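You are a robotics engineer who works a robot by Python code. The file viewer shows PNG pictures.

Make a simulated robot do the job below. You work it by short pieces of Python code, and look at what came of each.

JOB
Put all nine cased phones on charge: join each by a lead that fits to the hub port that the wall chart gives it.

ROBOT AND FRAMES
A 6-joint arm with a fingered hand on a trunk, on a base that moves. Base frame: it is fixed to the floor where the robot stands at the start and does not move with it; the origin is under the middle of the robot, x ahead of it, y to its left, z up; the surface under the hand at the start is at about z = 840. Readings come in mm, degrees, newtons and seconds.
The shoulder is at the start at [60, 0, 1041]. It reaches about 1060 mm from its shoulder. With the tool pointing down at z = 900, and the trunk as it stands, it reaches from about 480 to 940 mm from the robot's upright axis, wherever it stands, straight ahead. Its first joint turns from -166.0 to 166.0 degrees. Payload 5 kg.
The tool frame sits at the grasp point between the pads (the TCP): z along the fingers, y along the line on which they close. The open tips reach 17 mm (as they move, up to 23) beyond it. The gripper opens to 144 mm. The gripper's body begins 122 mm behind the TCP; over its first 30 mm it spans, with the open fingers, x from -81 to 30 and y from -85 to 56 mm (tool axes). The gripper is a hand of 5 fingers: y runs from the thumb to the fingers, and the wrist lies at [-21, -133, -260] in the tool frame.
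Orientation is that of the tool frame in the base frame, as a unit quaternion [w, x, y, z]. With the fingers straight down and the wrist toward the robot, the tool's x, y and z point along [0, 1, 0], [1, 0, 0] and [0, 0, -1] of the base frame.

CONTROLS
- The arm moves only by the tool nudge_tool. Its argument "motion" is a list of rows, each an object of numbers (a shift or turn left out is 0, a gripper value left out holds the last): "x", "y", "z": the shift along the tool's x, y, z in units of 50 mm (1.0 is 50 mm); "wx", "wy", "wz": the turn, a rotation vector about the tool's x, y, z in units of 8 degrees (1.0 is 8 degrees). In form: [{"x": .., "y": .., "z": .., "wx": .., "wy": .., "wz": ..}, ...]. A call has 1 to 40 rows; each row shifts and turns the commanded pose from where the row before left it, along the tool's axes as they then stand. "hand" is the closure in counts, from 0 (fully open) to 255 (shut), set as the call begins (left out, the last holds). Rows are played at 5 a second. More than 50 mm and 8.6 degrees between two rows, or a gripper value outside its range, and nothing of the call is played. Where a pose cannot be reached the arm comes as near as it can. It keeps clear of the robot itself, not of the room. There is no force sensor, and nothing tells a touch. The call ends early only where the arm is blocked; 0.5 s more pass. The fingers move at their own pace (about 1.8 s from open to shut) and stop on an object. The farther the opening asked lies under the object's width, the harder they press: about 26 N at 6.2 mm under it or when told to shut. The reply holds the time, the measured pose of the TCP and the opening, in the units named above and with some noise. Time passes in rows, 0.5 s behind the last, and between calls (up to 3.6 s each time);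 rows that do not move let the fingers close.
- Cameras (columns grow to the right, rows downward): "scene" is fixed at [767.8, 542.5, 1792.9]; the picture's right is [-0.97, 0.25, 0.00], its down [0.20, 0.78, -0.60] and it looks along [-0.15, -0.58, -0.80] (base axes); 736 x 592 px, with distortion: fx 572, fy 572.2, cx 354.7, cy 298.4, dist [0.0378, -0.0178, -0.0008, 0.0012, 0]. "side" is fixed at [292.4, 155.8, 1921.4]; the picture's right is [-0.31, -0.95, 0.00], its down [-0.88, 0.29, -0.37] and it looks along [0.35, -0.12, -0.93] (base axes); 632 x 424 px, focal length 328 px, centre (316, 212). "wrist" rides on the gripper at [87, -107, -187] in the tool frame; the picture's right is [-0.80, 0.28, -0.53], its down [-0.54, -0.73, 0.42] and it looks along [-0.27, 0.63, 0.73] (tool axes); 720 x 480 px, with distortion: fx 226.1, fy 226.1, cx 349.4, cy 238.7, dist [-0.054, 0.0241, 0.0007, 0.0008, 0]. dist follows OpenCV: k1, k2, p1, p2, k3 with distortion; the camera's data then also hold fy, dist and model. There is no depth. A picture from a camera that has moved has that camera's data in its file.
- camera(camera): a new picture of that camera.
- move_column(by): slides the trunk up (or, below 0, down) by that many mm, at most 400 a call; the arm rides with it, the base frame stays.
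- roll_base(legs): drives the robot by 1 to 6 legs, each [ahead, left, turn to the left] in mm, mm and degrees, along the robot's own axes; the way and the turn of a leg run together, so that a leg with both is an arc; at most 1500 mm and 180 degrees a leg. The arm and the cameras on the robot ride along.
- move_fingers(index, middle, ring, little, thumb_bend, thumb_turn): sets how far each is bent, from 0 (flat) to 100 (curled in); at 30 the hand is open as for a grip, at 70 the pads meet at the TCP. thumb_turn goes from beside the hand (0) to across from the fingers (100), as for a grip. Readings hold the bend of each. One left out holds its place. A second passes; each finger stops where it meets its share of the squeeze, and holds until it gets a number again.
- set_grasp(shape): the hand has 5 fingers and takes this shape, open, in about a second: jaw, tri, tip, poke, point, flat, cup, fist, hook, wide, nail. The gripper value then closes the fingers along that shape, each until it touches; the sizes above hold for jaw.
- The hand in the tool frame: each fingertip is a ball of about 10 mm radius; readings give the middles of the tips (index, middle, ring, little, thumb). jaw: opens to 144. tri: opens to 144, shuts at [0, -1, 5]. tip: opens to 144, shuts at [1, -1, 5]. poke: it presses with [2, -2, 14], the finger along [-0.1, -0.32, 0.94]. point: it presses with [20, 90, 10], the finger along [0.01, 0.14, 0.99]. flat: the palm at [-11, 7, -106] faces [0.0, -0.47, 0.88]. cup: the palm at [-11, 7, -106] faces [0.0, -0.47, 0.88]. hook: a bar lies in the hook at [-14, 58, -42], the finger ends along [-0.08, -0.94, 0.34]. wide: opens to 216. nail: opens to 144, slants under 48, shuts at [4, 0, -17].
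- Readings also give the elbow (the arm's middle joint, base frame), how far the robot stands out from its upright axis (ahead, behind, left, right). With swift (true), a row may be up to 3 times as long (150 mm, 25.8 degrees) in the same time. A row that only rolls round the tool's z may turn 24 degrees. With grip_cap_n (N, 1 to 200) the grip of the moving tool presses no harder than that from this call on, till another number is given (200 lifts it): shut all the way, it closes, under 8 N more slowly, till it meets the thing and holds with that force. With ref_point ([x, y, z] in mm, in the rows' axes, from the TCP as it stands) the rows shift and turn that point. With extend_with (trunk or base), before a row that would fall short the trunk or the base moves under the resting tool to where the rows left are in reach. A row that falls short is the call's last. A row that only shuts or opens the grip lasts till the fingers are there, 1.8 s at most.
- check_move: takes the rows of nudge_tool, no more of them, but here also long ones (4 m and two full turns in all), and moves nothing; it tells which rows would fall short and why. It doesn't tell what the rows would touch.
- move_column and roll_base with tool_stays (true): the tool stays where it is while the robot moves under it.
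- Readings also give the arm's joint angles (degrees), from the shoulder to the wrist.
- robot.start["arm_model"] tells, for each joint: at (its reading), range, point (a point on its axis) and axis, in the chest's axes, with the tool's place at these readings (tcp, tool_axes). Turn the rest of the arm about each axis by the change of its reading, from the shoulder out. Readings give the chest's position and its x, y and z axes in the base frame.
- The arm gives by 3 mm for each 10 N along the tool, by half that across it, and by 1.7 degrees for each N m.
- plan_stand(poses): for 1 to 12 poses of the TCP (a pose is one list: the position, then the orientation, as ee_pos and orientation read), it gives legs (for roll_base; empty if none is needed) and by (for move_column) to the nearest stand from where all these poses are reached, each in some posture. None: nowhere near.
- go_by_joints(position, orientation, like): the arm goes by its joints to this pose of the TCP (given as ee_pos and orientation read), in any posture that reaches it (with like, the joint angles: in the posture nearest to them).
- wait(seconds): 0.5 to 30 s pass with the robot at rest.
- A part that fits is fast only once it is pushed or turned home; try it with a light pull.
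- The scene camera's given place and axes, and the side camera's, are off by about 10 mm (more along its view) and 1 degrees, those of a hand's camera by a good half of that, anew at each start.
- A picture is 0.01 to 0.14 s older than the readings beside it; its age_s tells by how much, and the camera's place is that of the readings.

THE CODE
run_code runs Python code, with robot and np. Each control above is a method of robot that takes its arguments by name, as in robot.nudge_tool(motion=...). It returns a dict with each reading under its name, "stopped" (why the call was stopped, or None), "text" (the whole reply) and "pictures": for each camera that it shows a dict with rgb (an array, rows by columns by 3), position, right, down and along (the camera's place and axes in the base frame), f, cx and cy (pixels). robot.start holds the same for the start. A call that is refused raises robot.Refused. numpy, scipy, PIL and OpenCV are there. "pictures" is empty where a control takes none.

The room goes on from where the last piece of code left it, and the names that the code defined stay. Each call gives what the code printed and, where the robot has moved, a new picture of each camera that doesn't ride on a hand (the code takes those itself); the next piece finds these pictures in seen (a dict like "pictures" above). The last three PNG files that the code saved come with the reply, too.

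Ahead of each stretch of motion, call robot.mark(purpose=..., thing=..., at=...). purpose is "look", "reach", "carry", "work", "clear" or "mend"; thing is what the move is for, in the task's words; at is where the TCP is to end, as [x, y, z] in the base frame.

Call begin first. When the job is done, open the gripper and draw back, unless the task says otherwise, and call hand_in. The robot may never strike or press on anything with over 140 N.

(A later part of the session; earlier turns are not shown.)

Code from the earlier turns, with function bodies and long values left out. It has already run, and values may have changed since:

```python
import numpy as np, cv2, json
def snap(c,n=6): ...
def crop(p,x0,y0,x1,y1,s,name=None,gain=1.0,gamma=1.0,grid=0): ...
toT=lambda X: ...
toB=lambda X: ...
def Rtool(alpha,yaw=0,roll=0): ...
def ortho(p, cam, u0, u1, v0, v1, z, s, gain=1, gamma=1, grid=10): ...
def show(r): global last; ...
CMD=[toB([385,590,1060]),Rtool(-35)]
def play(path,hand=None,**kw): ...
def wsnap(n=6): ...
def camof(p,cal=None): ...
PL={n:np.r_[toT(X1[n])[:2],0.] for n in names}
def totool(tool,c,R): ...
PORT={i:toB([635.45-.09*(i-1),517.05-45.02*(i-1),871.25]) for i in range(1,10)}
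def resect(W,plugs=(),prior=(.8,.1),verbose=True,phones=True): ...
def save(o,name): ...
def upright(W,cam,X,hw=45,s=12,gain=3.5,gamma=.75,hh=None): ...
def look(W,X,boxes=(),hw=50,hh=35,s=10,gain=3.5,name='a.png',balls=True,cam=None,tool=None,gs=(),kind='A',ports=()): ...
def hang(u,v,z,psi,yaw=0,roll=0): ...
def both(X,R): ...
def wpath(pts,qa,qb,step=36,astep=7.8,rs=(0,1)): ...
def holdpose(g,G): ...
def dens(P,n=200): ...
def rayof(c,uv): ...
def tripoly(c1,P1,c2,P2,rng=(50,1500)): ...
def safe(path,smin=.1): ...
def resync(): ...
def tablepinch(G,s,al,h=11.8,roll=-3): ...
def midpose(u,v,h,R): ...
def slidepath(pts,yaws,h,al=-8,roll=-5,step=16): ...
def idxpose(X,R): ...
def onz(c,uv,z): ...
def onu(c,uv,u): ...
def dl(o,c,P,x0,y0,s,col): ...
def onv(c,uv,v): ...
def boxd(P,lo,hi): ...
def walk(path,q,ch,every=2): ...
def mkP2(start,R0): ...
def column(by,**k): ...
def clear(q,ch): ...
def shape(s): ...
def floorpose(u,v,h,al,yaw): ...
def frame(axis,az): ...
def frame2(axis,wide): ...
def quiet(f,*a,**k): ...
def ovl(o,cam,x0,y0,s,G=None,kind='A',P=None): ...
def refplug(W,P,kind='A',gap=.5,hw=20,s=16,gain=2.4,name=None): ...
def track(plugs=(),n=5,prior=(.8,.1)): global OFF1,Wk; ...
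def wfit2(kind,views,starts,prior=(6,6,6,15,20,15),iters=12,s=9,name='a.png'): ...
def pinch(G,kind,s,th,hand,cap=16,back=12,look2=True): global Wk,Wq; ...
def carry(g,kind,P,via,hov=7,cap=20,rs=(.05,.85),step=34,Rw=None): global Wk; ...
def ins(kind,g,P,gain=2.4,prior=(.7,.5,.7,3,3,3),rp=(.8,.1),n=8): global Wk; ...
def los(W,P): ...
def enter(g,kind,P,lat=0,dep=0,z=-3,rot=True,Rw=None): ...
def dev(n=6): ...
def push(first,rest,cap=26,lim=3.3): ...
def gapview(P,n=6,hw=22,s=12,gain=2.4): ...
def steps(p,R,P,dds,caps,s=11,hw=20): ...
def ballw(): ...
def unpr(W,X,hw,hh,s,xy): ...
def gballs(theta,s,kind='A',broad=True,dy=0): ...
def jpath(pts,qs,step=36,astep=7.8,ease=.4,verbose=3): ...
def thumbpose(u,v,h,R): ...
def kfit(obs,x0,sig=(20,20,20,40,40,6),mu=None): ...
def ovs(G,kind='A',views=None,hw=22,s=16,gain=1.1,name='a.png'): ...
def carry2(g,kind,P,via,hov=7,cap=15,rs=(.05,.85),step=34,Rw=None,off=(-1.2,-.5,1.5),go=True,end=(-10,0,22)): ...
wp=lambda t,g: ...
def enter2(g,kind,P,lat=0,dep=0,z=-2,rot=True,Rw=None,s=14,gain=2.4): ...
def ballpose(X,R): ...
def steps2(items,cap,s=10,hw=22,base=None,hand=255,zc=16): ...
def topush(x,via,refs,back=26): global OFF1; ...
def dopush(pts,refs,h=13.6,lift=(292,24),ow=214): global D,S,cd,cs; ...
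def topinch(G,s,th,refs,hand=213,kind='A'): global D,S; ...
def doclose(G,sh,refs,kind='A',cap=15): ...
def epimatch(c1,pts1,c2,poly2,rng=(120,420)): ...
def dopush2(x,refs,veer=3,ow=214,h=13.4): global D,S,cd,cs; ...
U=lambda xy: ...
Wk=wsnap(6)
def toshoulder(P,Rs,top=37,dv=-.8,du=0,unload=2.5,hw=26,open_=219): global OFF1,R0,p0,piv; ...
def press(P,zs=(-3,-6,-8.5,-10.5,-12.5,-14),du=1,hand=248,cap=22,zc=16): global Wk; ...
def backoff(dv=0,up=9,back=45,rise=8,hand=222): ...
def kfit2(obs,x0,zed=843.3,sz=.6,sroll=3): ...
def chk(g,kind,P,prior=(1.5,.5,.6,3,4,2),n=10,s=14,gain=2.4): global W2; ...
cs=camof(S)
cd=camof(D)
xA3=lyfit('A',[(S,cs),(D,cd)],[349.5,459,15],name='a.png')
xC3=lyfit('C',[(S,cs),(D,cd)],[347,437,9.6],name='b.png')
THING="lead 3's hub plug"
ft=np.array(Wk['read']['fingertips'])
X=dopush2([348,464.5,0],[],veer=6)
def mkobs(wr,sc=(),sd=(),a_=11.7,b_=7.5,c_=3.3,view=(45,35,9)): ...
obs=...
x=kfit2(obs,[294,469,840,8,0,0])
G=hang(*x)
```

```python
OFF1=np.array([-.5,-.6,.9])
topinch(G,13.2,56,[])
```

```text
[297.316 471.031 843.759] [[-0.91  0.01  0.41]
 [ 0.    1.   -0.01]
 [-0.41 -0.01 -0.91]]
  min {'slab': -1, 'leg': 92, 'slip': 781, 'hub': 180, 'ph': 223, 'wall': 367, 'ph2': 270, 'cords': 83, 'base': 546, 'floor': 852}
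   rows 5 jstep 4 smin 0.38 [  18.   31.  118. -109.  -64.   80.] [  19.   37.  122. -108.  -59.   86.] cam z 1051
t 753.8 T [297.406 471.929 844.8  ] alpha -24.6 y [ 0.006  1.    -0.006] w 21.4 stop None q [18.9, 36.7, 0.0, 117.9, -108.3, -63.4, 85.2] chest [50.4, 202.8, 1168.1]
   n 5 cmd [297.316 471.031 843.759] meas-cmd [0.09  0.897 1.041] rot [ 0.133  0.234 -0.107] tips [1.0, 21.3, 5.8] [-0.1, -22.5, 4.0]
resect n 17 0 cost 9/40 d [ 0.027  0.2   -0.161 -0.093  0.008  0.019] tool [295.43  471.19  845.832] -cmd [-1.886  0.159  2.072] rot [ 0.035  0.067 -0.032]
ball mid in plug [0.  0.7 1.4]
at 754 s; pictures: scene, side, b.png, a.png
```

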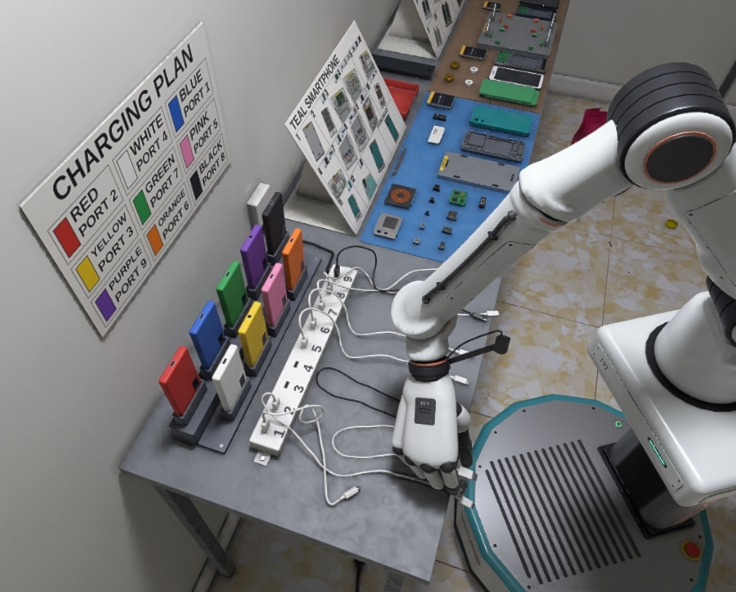

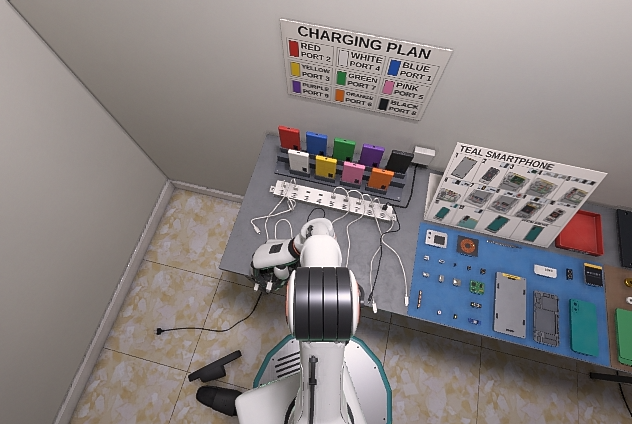

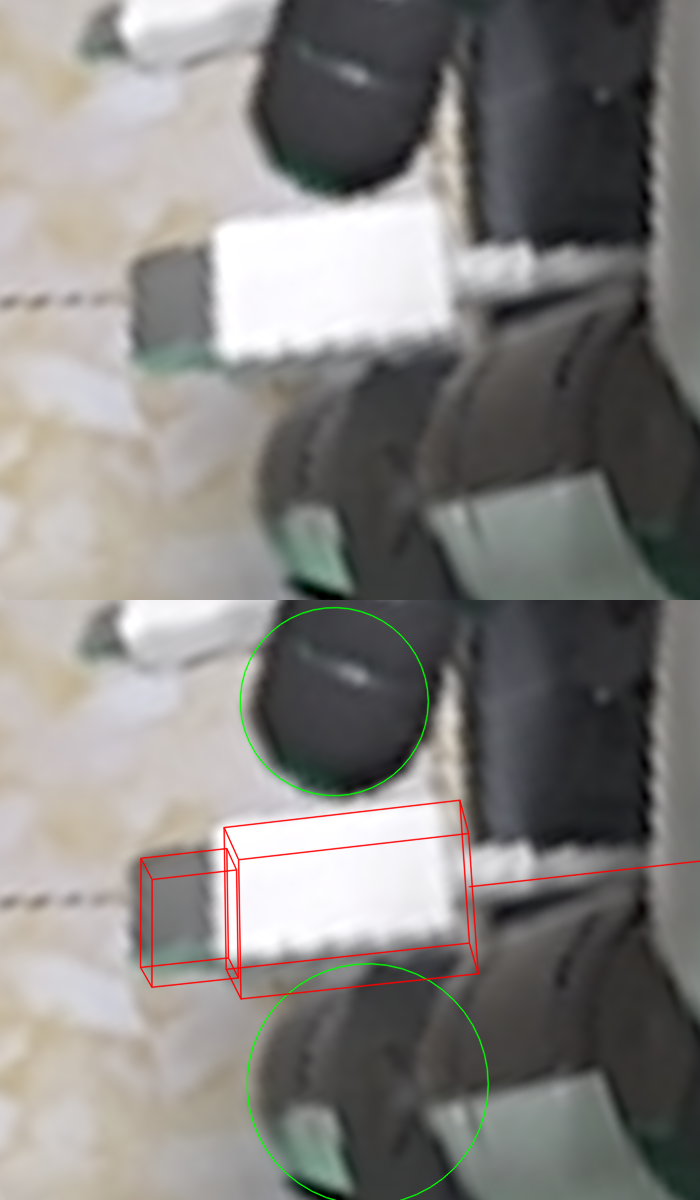

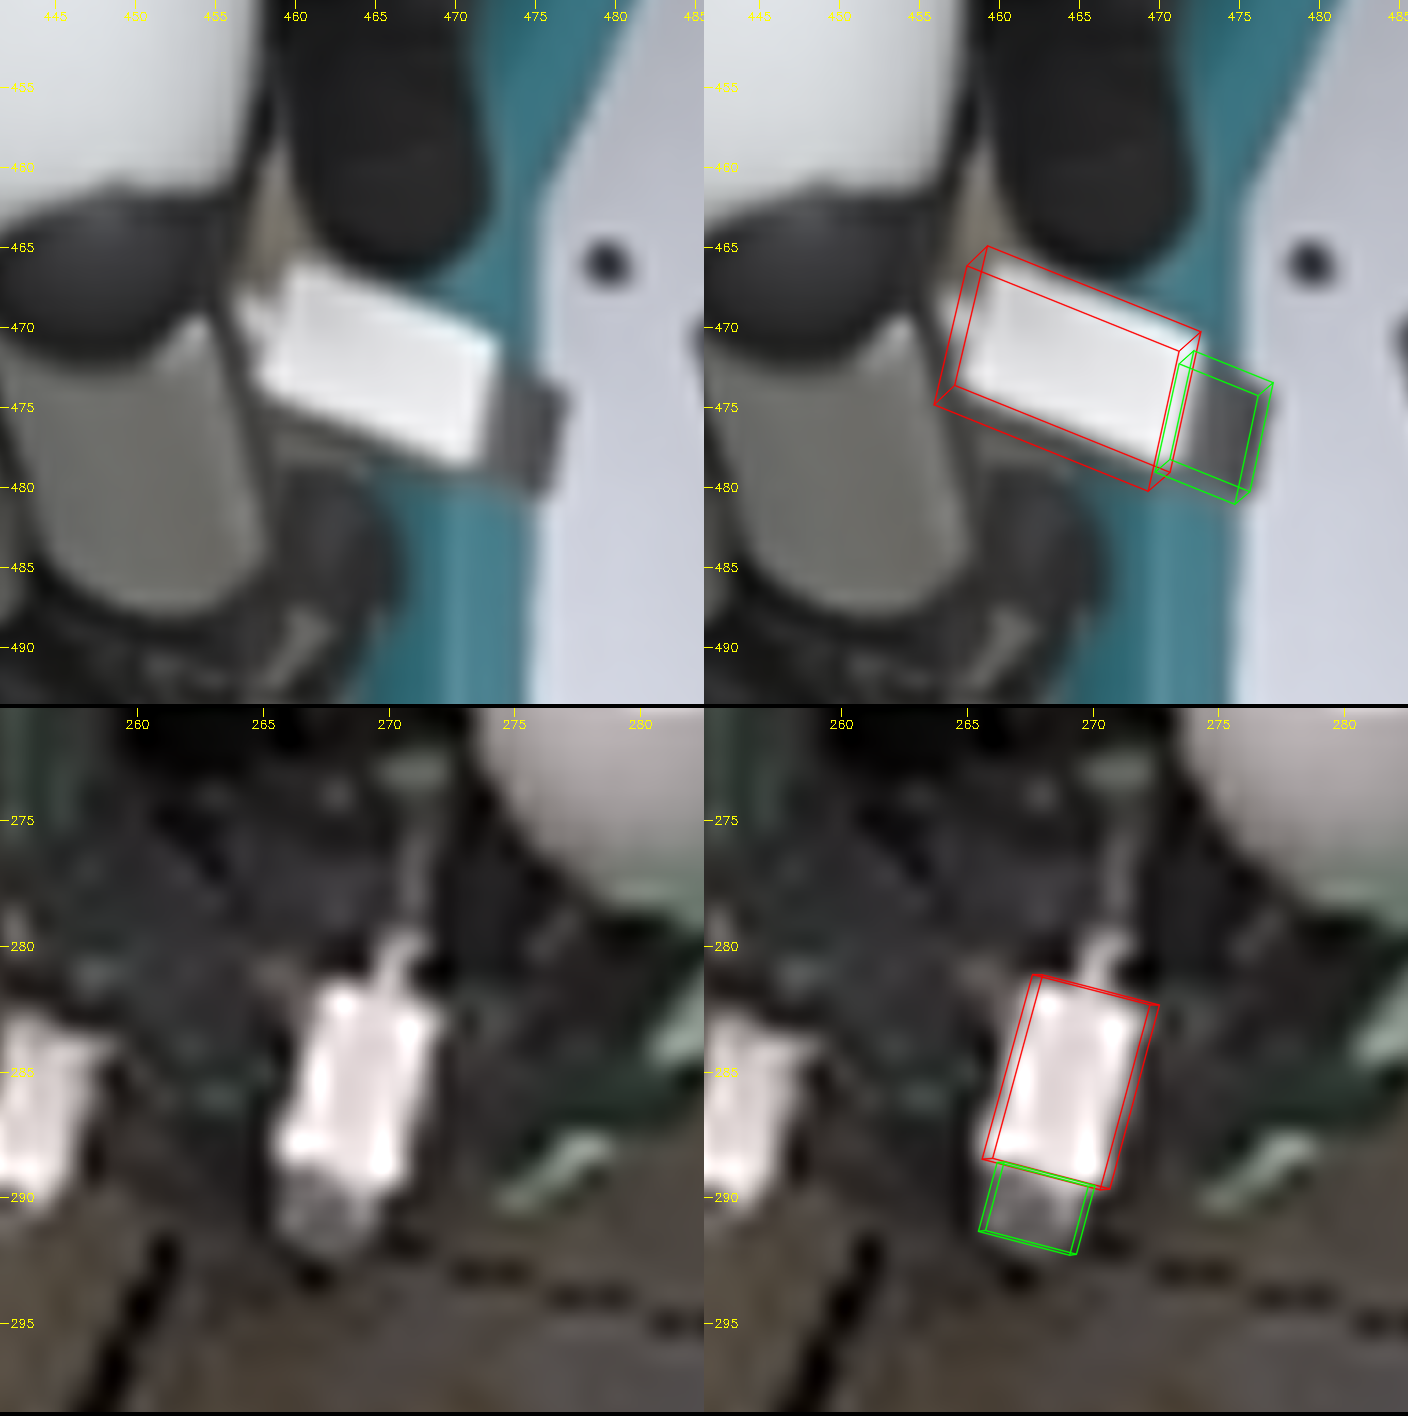

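```python
robot.mark(purpose='reach',thing=THING,at=list(CMD[0]))
gA=doclose(G,[0.3,-0.6,-0.7],[],cap=12)
```

```text
t 755.7 T [295.583 470.512 844.2  ] alpha -24.6 y [ 0.006  1.    -0.006] w 14.1 stop None q [19.0, 36.8, 0.0, 117.9, -108.3, -63.4, 85.0] chest [50.4, 202.7, 1168.1]
   n 4 cmd [297.616 470.431 843.059] meas-cmd [-2.033  0.081  1.141] rot [ 0.133  0.234 -0.107] tips [0.6, 14.4, 5.1] [-0.3, -16.7, 3.6]
resect n 17 0 cost 8/40 d [-0.046  0.102 -0.001 -0.051  0.002  0.01 ] tool [296.901 468.984 845.21 ] -cmd [-0.716 -1.447  2.15 ] rot [ 0.065  0.098 -0.021]
hfit d [ 0.378 -0.498 -0.148 -0.384 -1.552  3.477] cost 1.43 tip [18.203 -0.979 18.066] balls [ 1.9 14.   0.4] [  1.6 -17.1   0.9]
theta 54.362596203233984
   centre [293.317 469.266 840.344] tip [272.846 468.047 836.311] axis [97.9  5.8 19.3] wide [-5.4 99.8 -2.6]
at 756 s; pictures: scene, side, a.png, b.png
```

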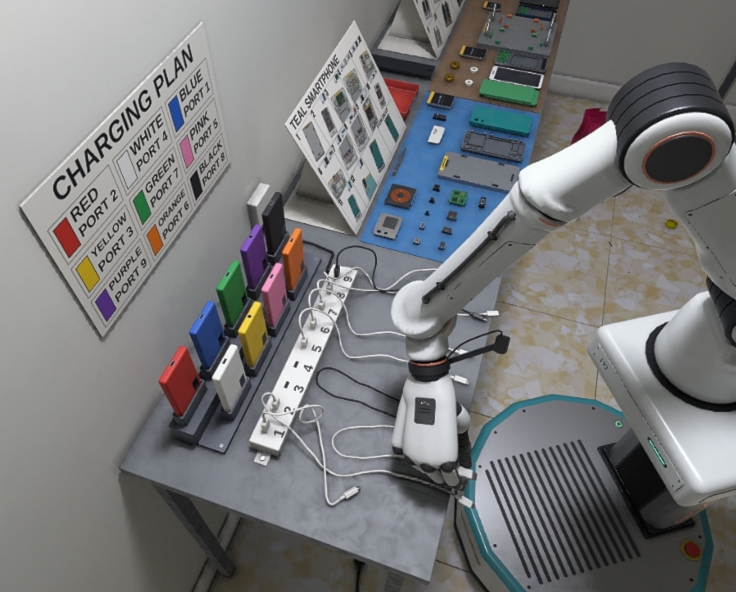

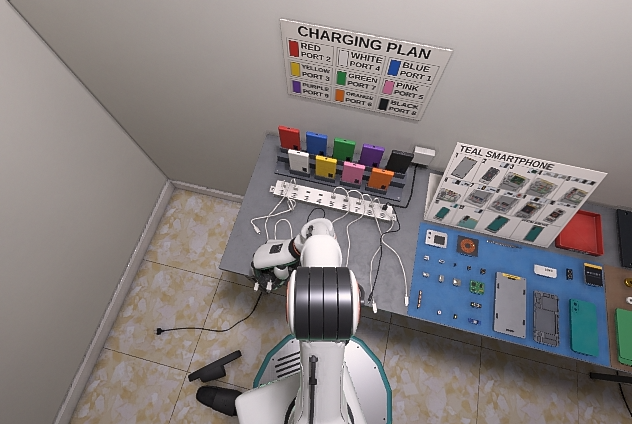

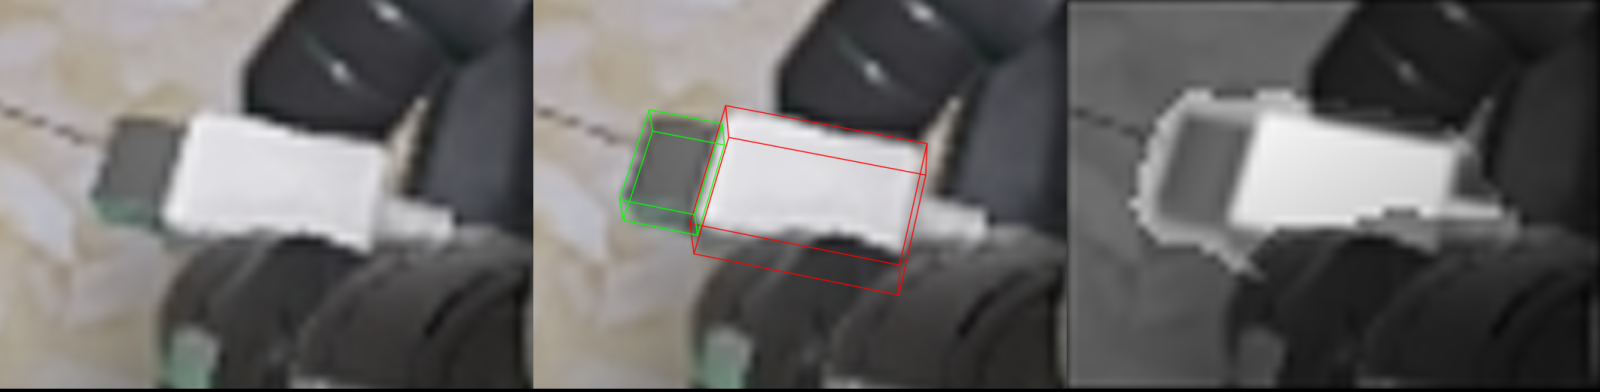

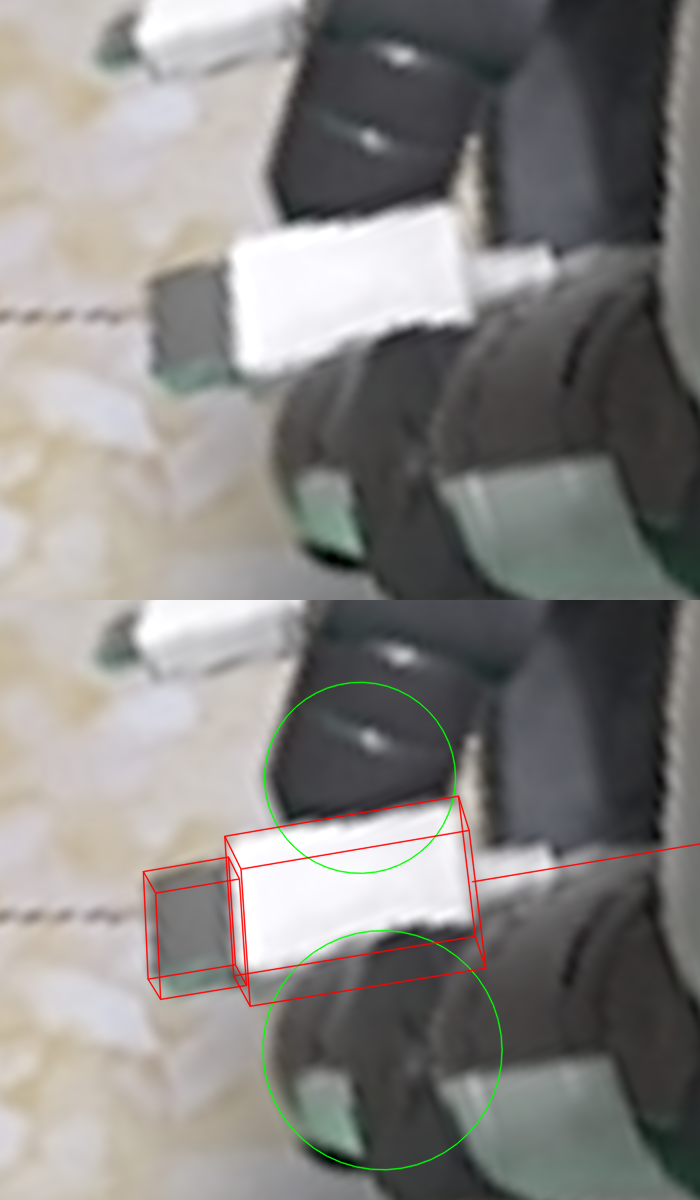

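```python
P=PORT[4]
gB=carry2(gA,'A',P,[(303,468,885),(450,432,955)],rs=(.12,.9),cap=12,off=(0.2,-.6,.9),hov=5.5,end=(-12,2,24))
```

```text
min {'slab': 3, 'leg': 99, 'slip': 791, 'hub': 16, 'ph': 55, 'wall': 210, 'ph2': 110, 'cords': -14, 'base': 556, 'floor': 863}
   rows 20 jstep 16 smin 0.24 [  19.   16.  118. -112.  -67.  -27.] [ 32.  38. 128. -40. -41.  92.] cam z 933
t 760.2 T [629.642 382.263 901.2  ] alpha 54.1 y [-0.009  0.998  0.062] w 12.2 stop None q [31.8, 38.1, 0.0, 118.2, -40.4, -57.3, -26.7] chest [50.1, 201.8, 1167.7]
   n 21 cmd [630.907 381.987 901.183] meas-cmd [-1.265  0.276  0.017] rot [0.064 0.297 0.113] tips [0.6, 14.4, 5.1] [1.1, -17.5, 4.1]
resect n 7 3 cost 37/75 d [ 2.032 -0.435  0.201  0.028 -0.035 -0.042] tool [629.674 381.977 902.449] -cmd [-1.233 -0.01   1.266] rot [-0.048  0.248  0.006]
hfit d [-1.007  0.315 -0.097 -0.037 -1.541 -4.47 ] cost 2.03 tip [18.667  0.898 19.226] balls [ 1.8 13.9  0.4] [  2.5 -18.    1.3]
   centre [633.82  382.89  896.991] tip [634.291 384.501 876.158] axis [-2.3 -7.7 99.7] wide [-0.  99.7  7.7]
   tip-target [-0.89  2.51  4.91]
at 760 s; pictures: scene, side, a.png, b.png
```

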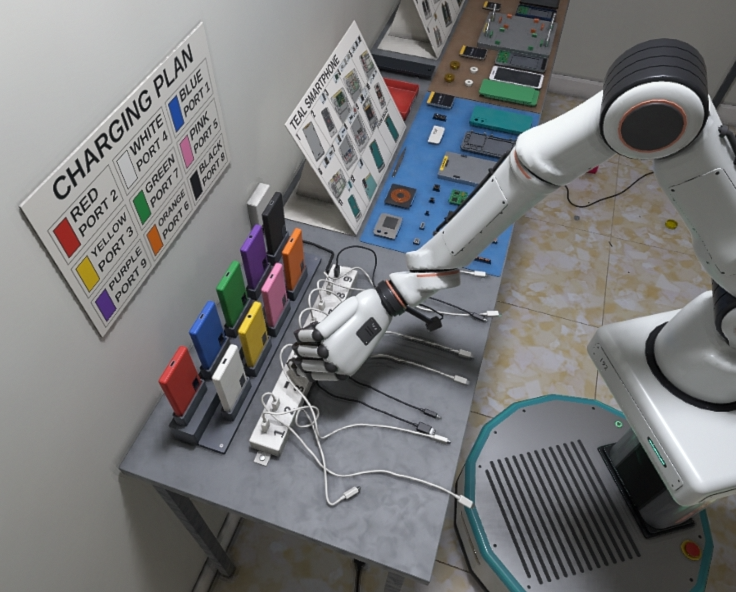

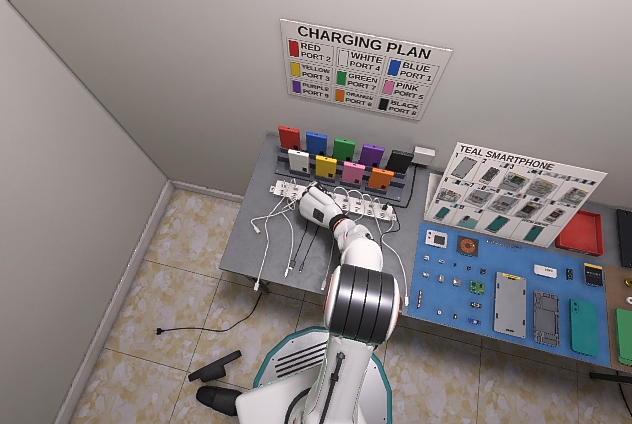

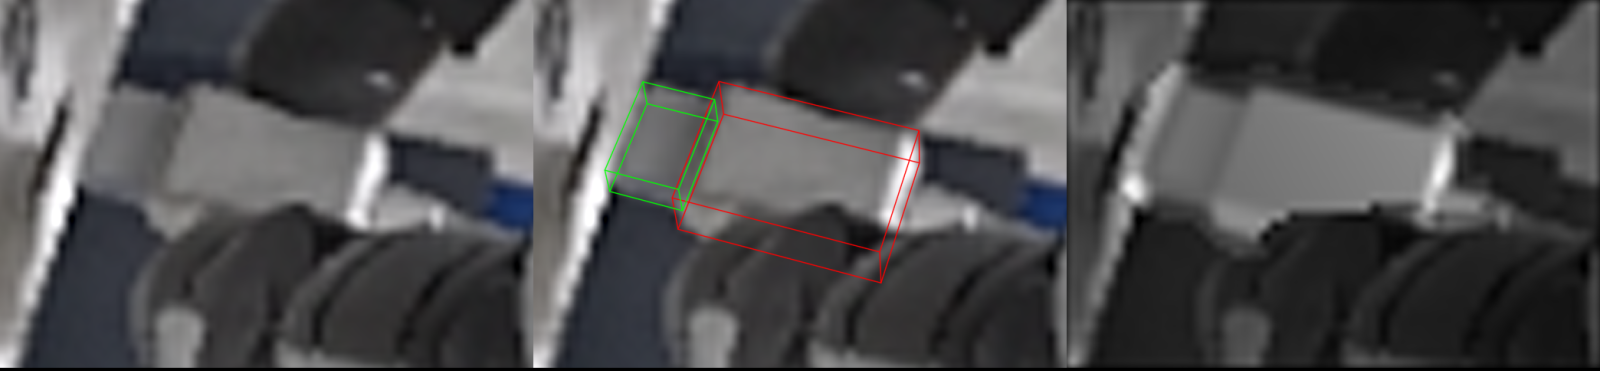

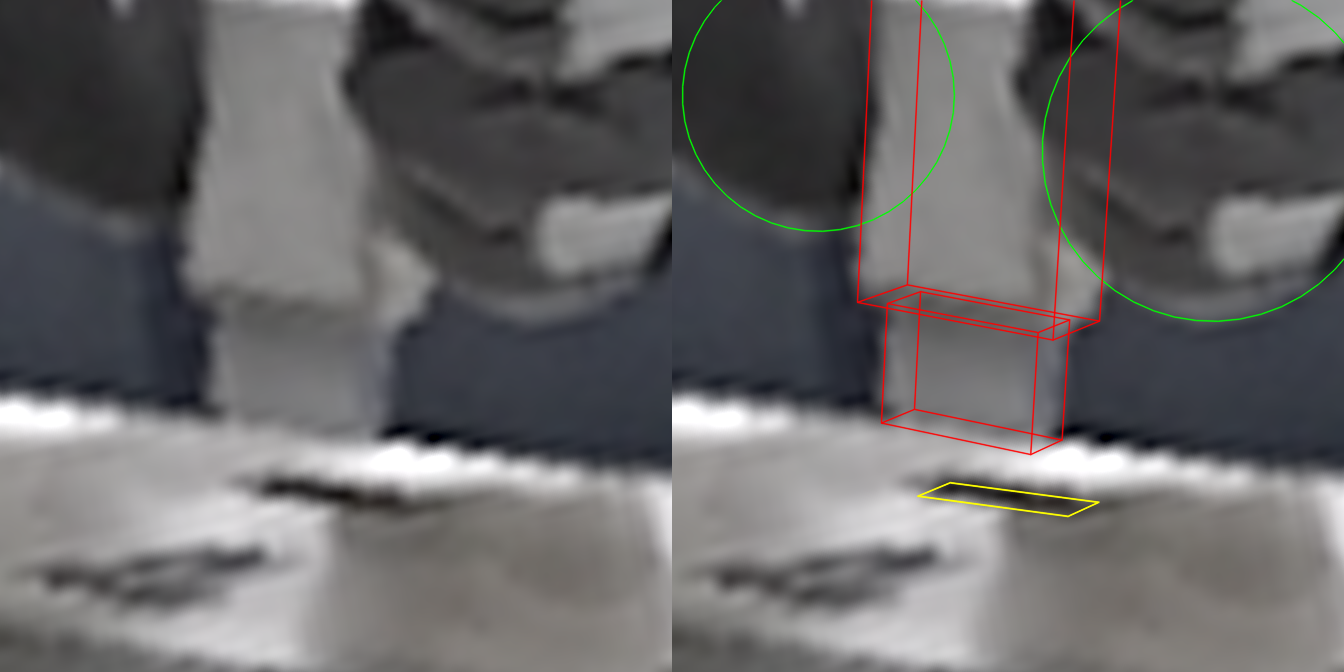

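```python
S=snap('scene',10); cs=camof(S); D=snap('side',10); cd=camof(D)
save(crop(S,240,320,480,520,5,gain=1.1,grid=20),'a.png')
save(np.clip((crop(Wk,230,40,470,330,4,gain=2.2,grid=20)/255.),0,1).__pow__(.8).__mul__(255).astype(np.uint8),'c.png')
save(crop(D,255,165,345,255,10,gain=1.0,grid=10),'b.png')
```

```text
at 760 s; pictures: a.png, c.png, b.png
```

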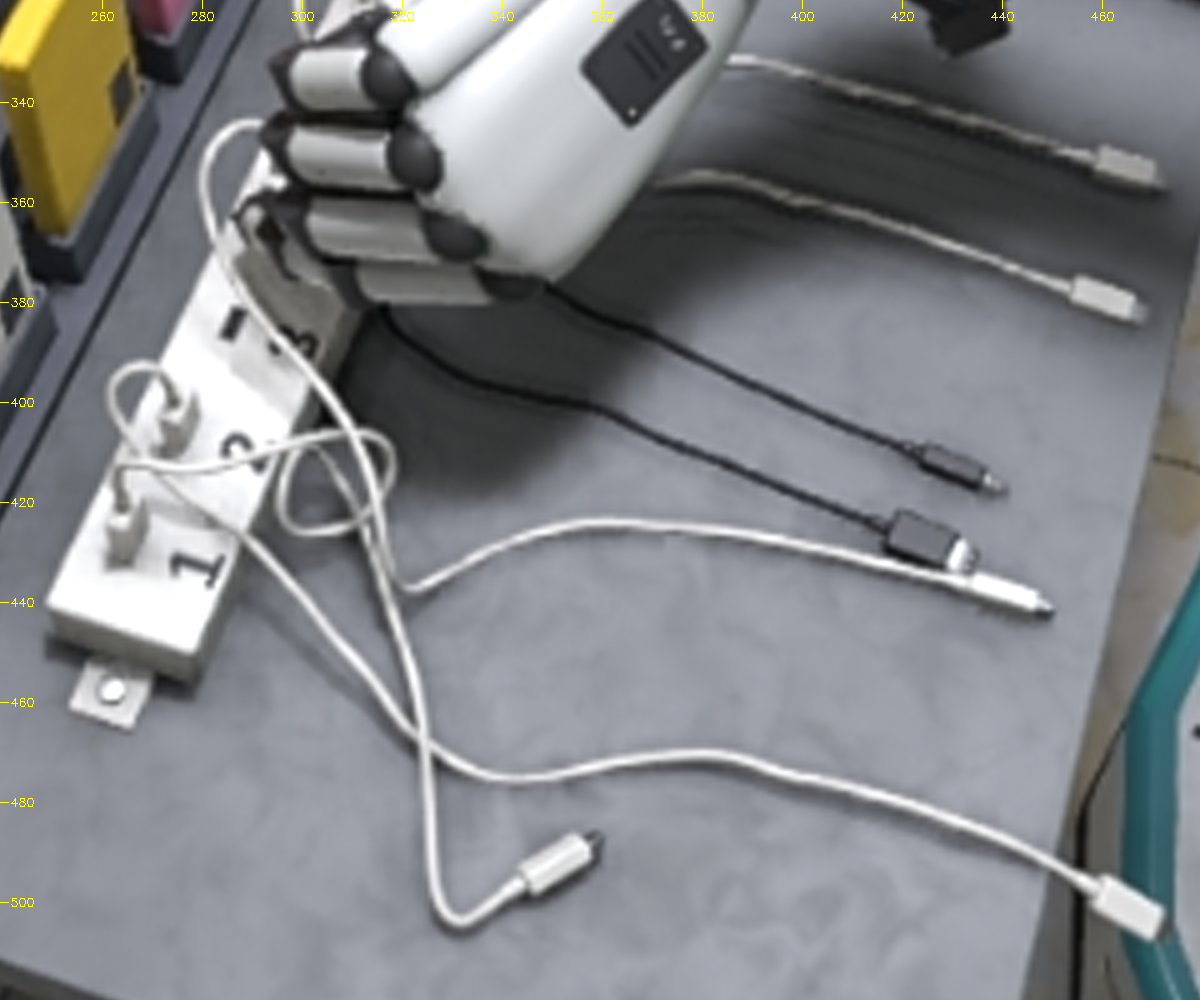

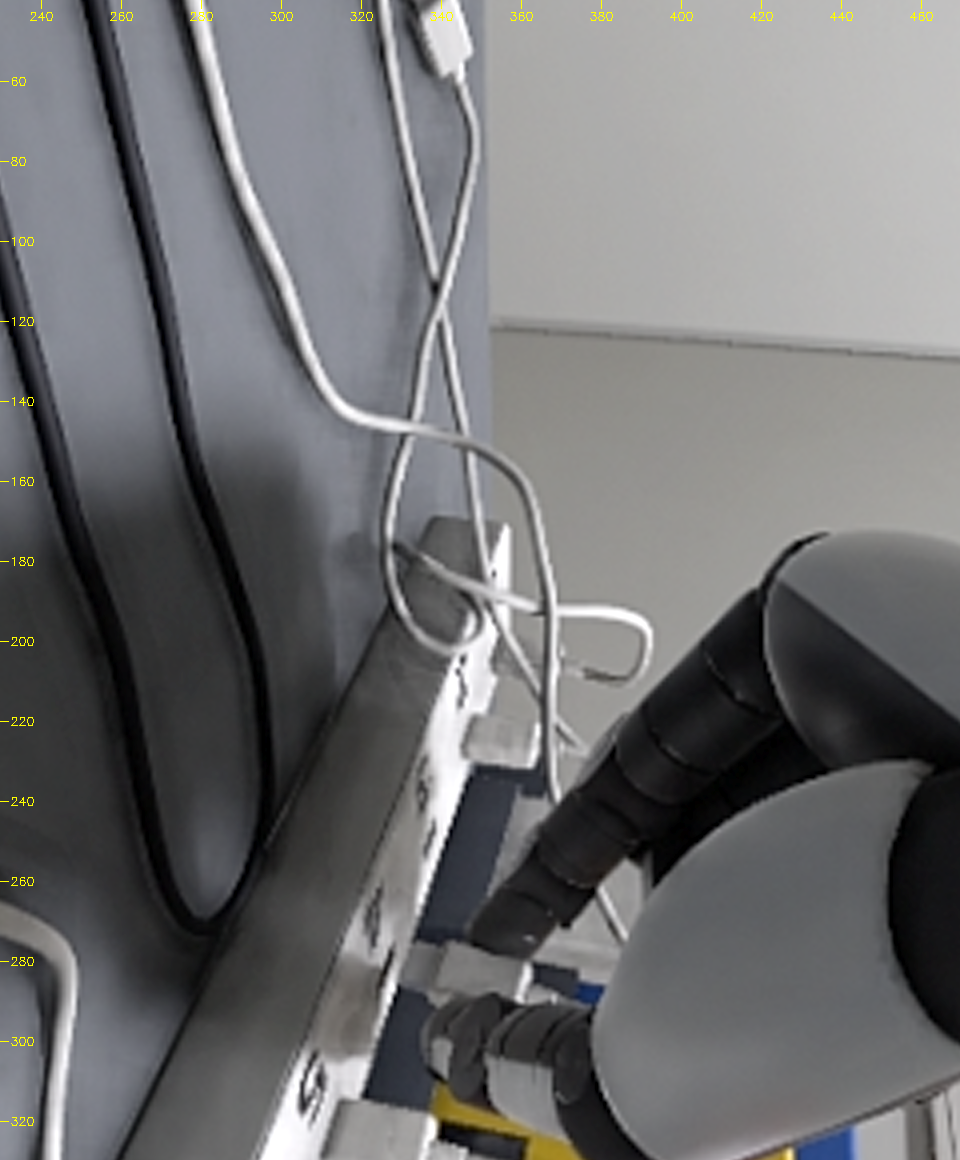

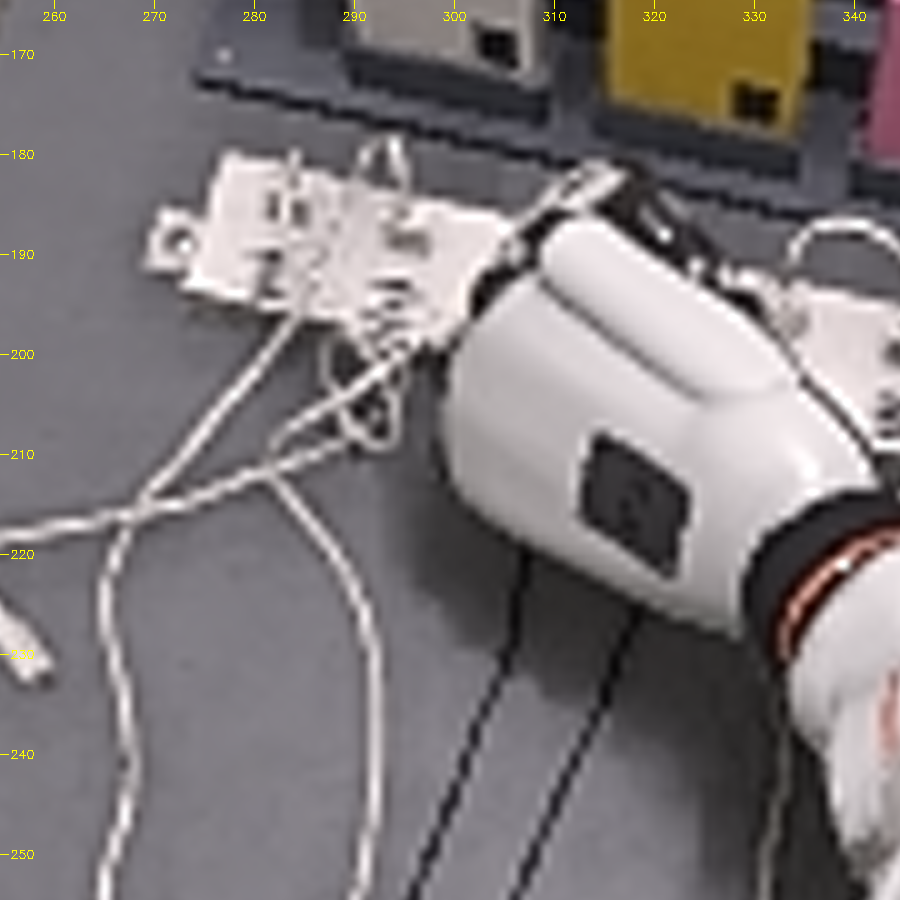

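```python
c0=enter2(gB,'A',P,lat=-0.1,dep=0.4,z=-3)
g3=chk(gB,'A',P)
```

```text
rows 6 jstep 7 smin 0.28 [ 30.  37. 117. -43. -51. -29.] [ 30.  38. 117. -42. -51. -29.] cam z 938
t 761.8 T [633.43  383.403 895.2  ] alpha 52.9 y [-0.01   1.    -0.014] w 12.2 stop None q [30.3, 37.5, 0.0, 117.1, -42.8, -50.7, -28.7] chest [50.0, 202.0, 1167.7]
   n 6 cmd [632.695 381.792 893.488] meas-cmd [0.736 1.611 1.712] rot [0.08  0.154 0.182] tips [0.6, 14.4, 5.1] [1.1, -17.5, 4.1]
lag [2.  1.3 1.7] [0.8 0.6 3.1]
resect n 7 4 cost 63/97 d [ 0.576 -0.342  0.272  0.043 -0.221 -0.051] tool [632.25  381.844 895.645] -cmd [-0.444  0.052  2.156] rot [-0.061  0.311 -0.016]
hfit d [ 0.244 -0.045  0.116  0.084 -0.479  0.037] cost 1.92 tip [18.437  0.835 19.125] balls [ 1.6 13.9  0.3] [  2.3 -18.    1.2]
   centre [636.149 382.286 890.28 ] tip [636.301 382.268 869.381] axis [ -0.7   0.1 100. ] wide [ -0.1 100.   -0.1]
tip-P [ 1.121  0.278 -1.869] w 12.2
at 762 s; pictures: scene, side, a.png
```

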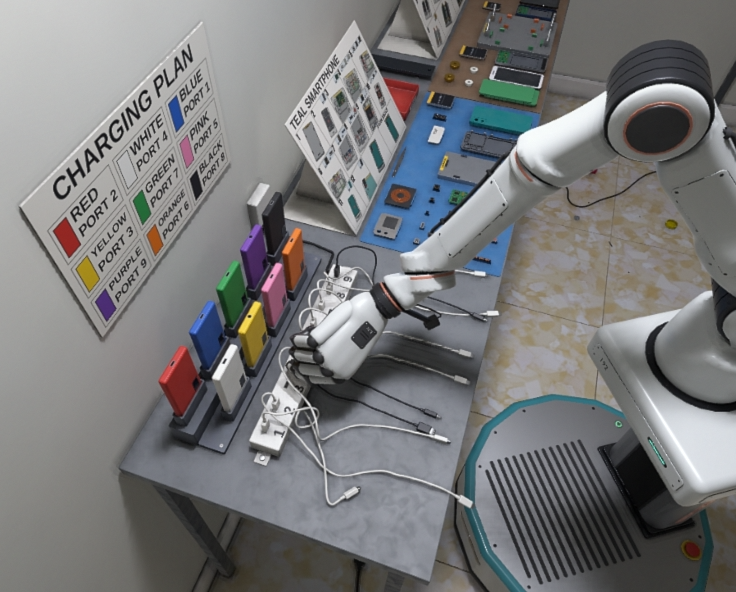

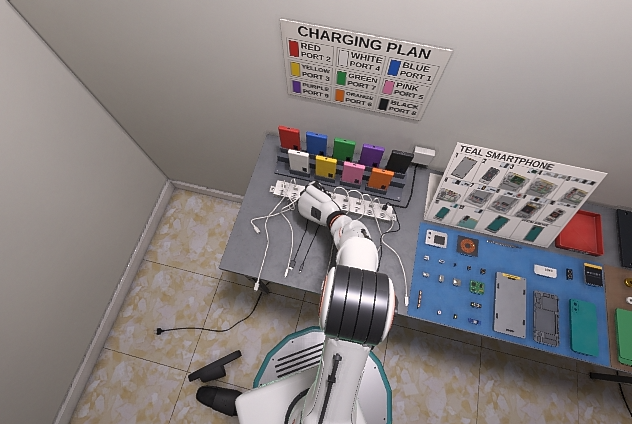

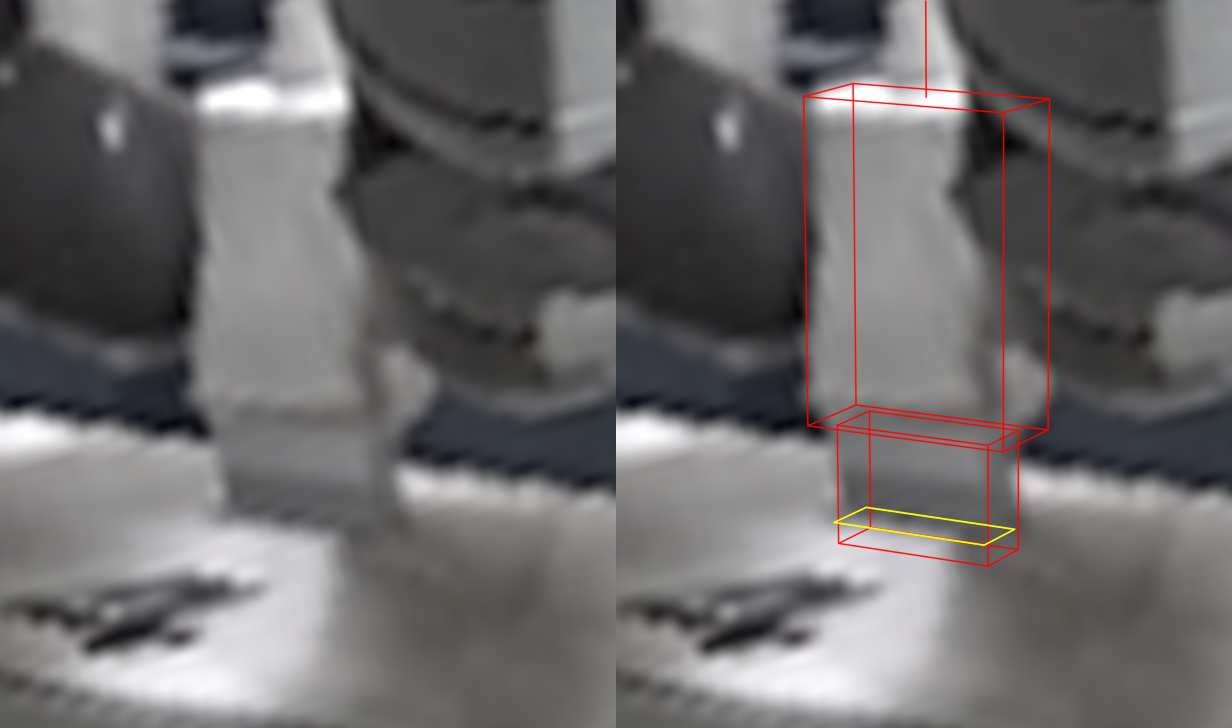

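```python
p0,R0=CMD[0].copy(),CMD[1].copy(); piv=P.copy()
def pushin(shs,cap=12,s=12):
    path=[(p0+toB(sh),R0) for sh in shs]
    quiet(play,path+[path[-1]],hand=255,grip_cap_n=cap)
    w=wsnap(8); quiet(resect,w); save(upright(w,w['camr'],P+[0,0,16],hw=22,hh=24,s=s,gain=2.8)[0],'a.png')
    print('t',last['t'],'z %.1f'%w['tool'][0][2],'lag',toT(w['tool'][0]-CMD[0]).round(1),'w',last['gripper_width'],last['fingertips'][0],last['fingertips'][4])
pushin([(-.2,0,-2),(-.5,.1,-3.8),(-.9,.2,-5.4)])
```

```text
t 762.7 z 892.9 lag [-0.1  0.6  4.8] w 12.7 [0.6, 14.4, 5.1] [-0.7, -15.8, 4.3]
at 763 s; pictures: scene, side, a.png
```

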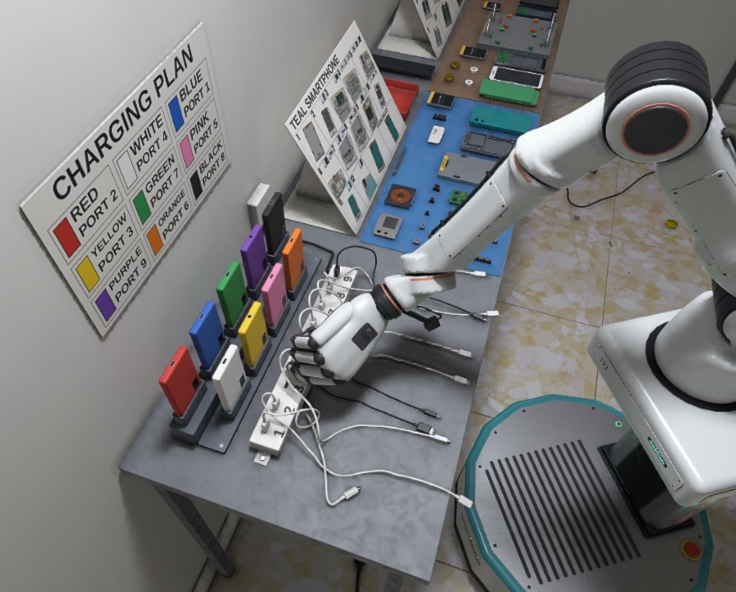

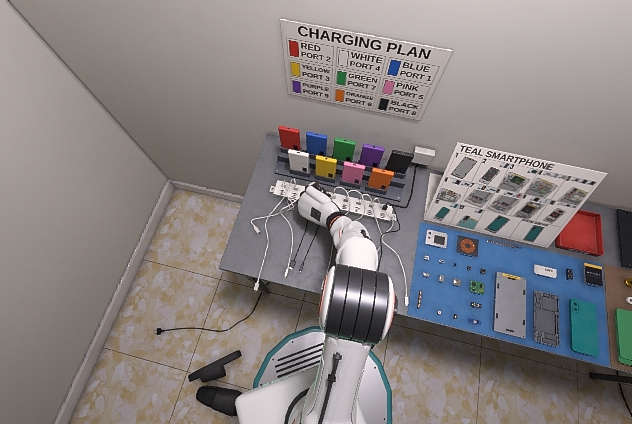

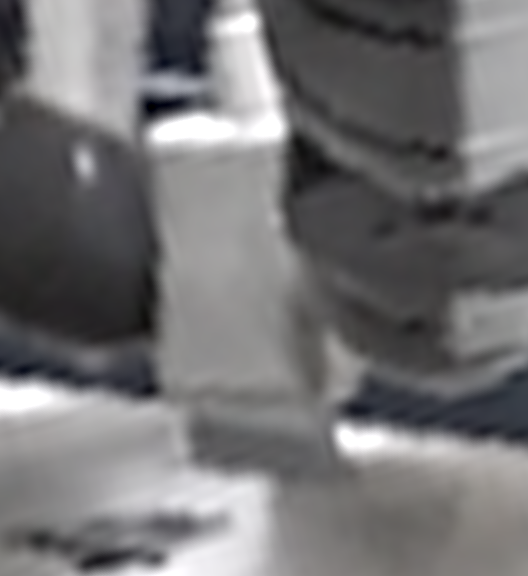

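```python
toshoulder(P,Rtool(54,-0.5,3),unload=3.5,du=1.0)
```

```text
rows 10 jstep 1 smin 0.28 [ 30.  37. 117. -42. -55. -30.] [ 31.  38. 119. -40. -51. -27.] cam z 936
t 765.2 T [632.279 382.421 910.5  ] alpha 54.0 y [0.009 0.999 0.047] w 20.4 stop None q [31.1, 36.2, 0.0, 118.8, -40.1, -55.0, -27.0] chest [50.1, 201.9, 1167.7]
   n 10 cmd [631.774 382.737 910.866] meas-cmd [ 0.505 -0.316 -0.366] rot [-0.298  0.076  0.012] tips [-0.4, 20.2, 5.8] [0.3, -21.7, 3.0]
resect n 7 4 cost 31/80 d [ 1.46  -0.694  0.134  0.006 -0.157 -0.009] tool [631.093 382.184 912.631] -cmd [-0.681 -0.553  1.765] rot [-0.305  0.042 -0.096]
balls [ 1.05  20.465 39.246] [ -2.063 -21.41   38.356]
at 765 s; pictures: scene, side, b.png
```

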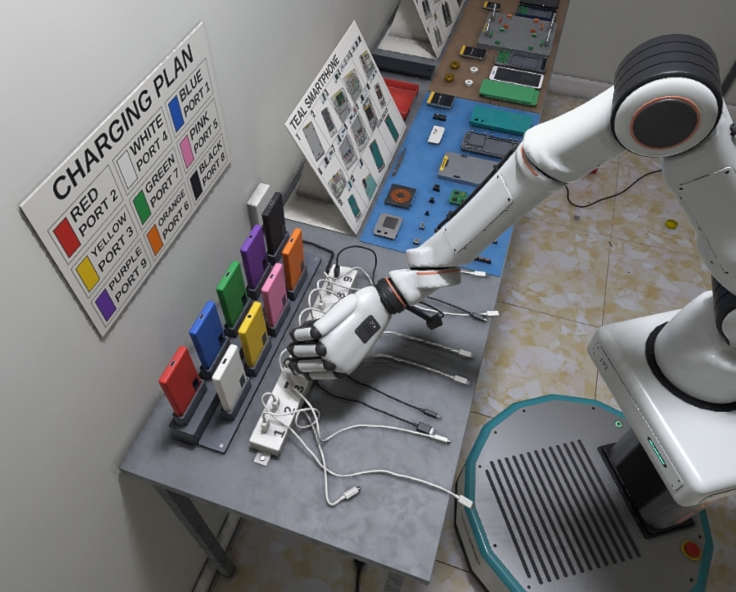

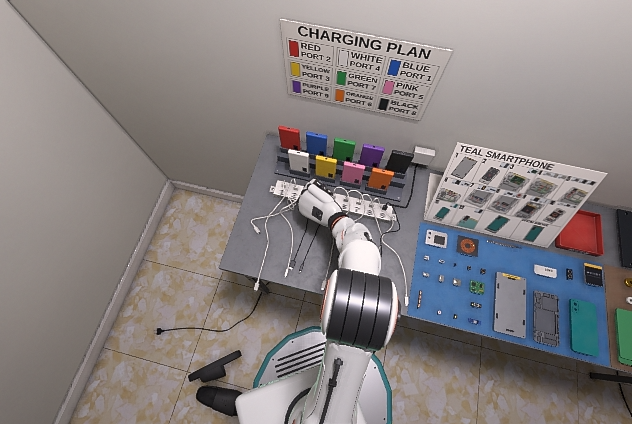

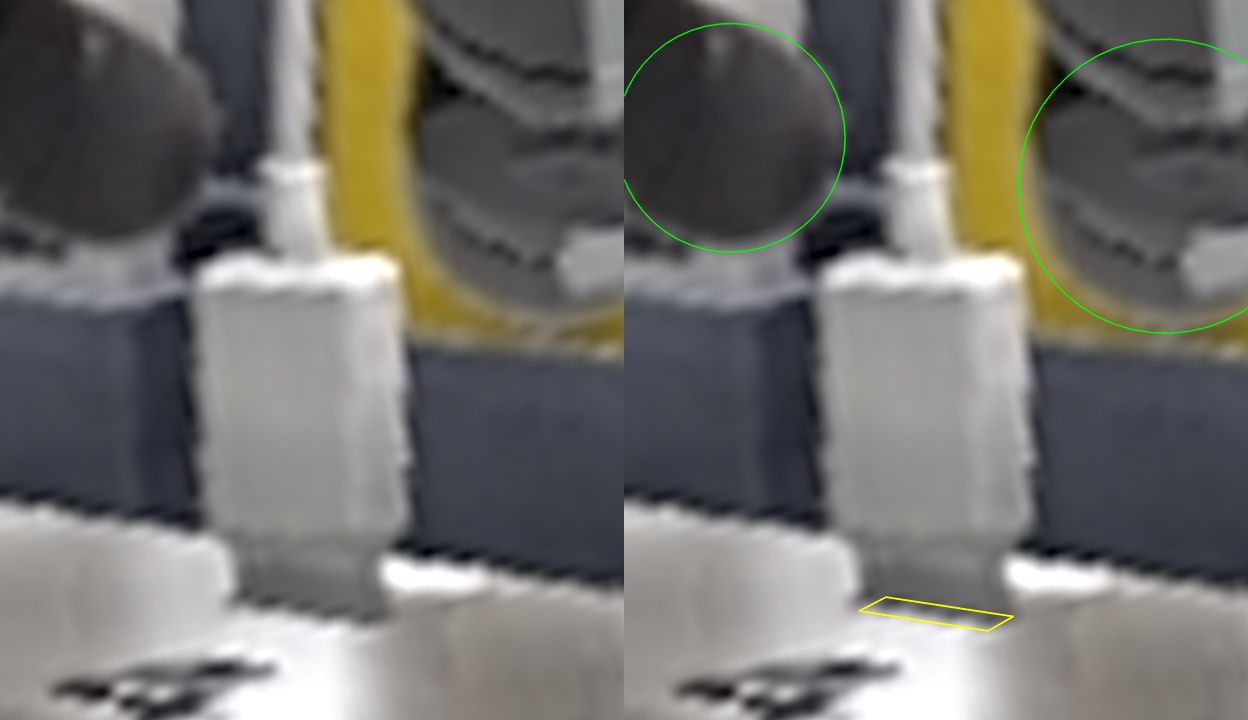

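```python
press(P,du=1.5)
S=snap('scene',10); cs=camof(S); D=snap('side',10); cd=camof(D)
save(crop(S,240,320,480,520,5,gain=1.1,grid=20),'b.png')
save(np.clip((crop(Wk,230,40,470,330,4,gain=2.2,grid=20)/255.),0,1).__pow__(.8).__mul__(255).astype(np.uint8),'c.png')
```

```text
rows 9 jstep 0 smin 0.30 [ 31.  36. 118. -40. -56. -28.] [ 31.  39. 119. -39. -55. -27.] cam z 931
t 768.1 T [633.011 383.131 904.4  ] alpha 54.9 y [0.006 0.998 0.055] w 2.0 stop None q [31.1, 37.9, 0.0, 118.1, -38.9, -56.3, -28.0] chest [48.8, 202.4, 1169.2]
   n 9 cmd [633.274 382.737 896.866] meas-cmd [-0.264  0.395  7.534] rot [ 0.167 -0.804  0.121] tips [2.0, 11.4, 7.4] [-1.1, -14.3, 3.9]
resect n 8 3 cost 33/75 d [ 2.003 -0.301 -0.811 -0.082 -0.13   0.065] tool [632.499 383.21  905.473] -cmd [-0.776  0.473  8.607] rot [-0.082 -0.567  0.098]
at 768 s; pictures: scene, side, a.png, b.png, c.png
```

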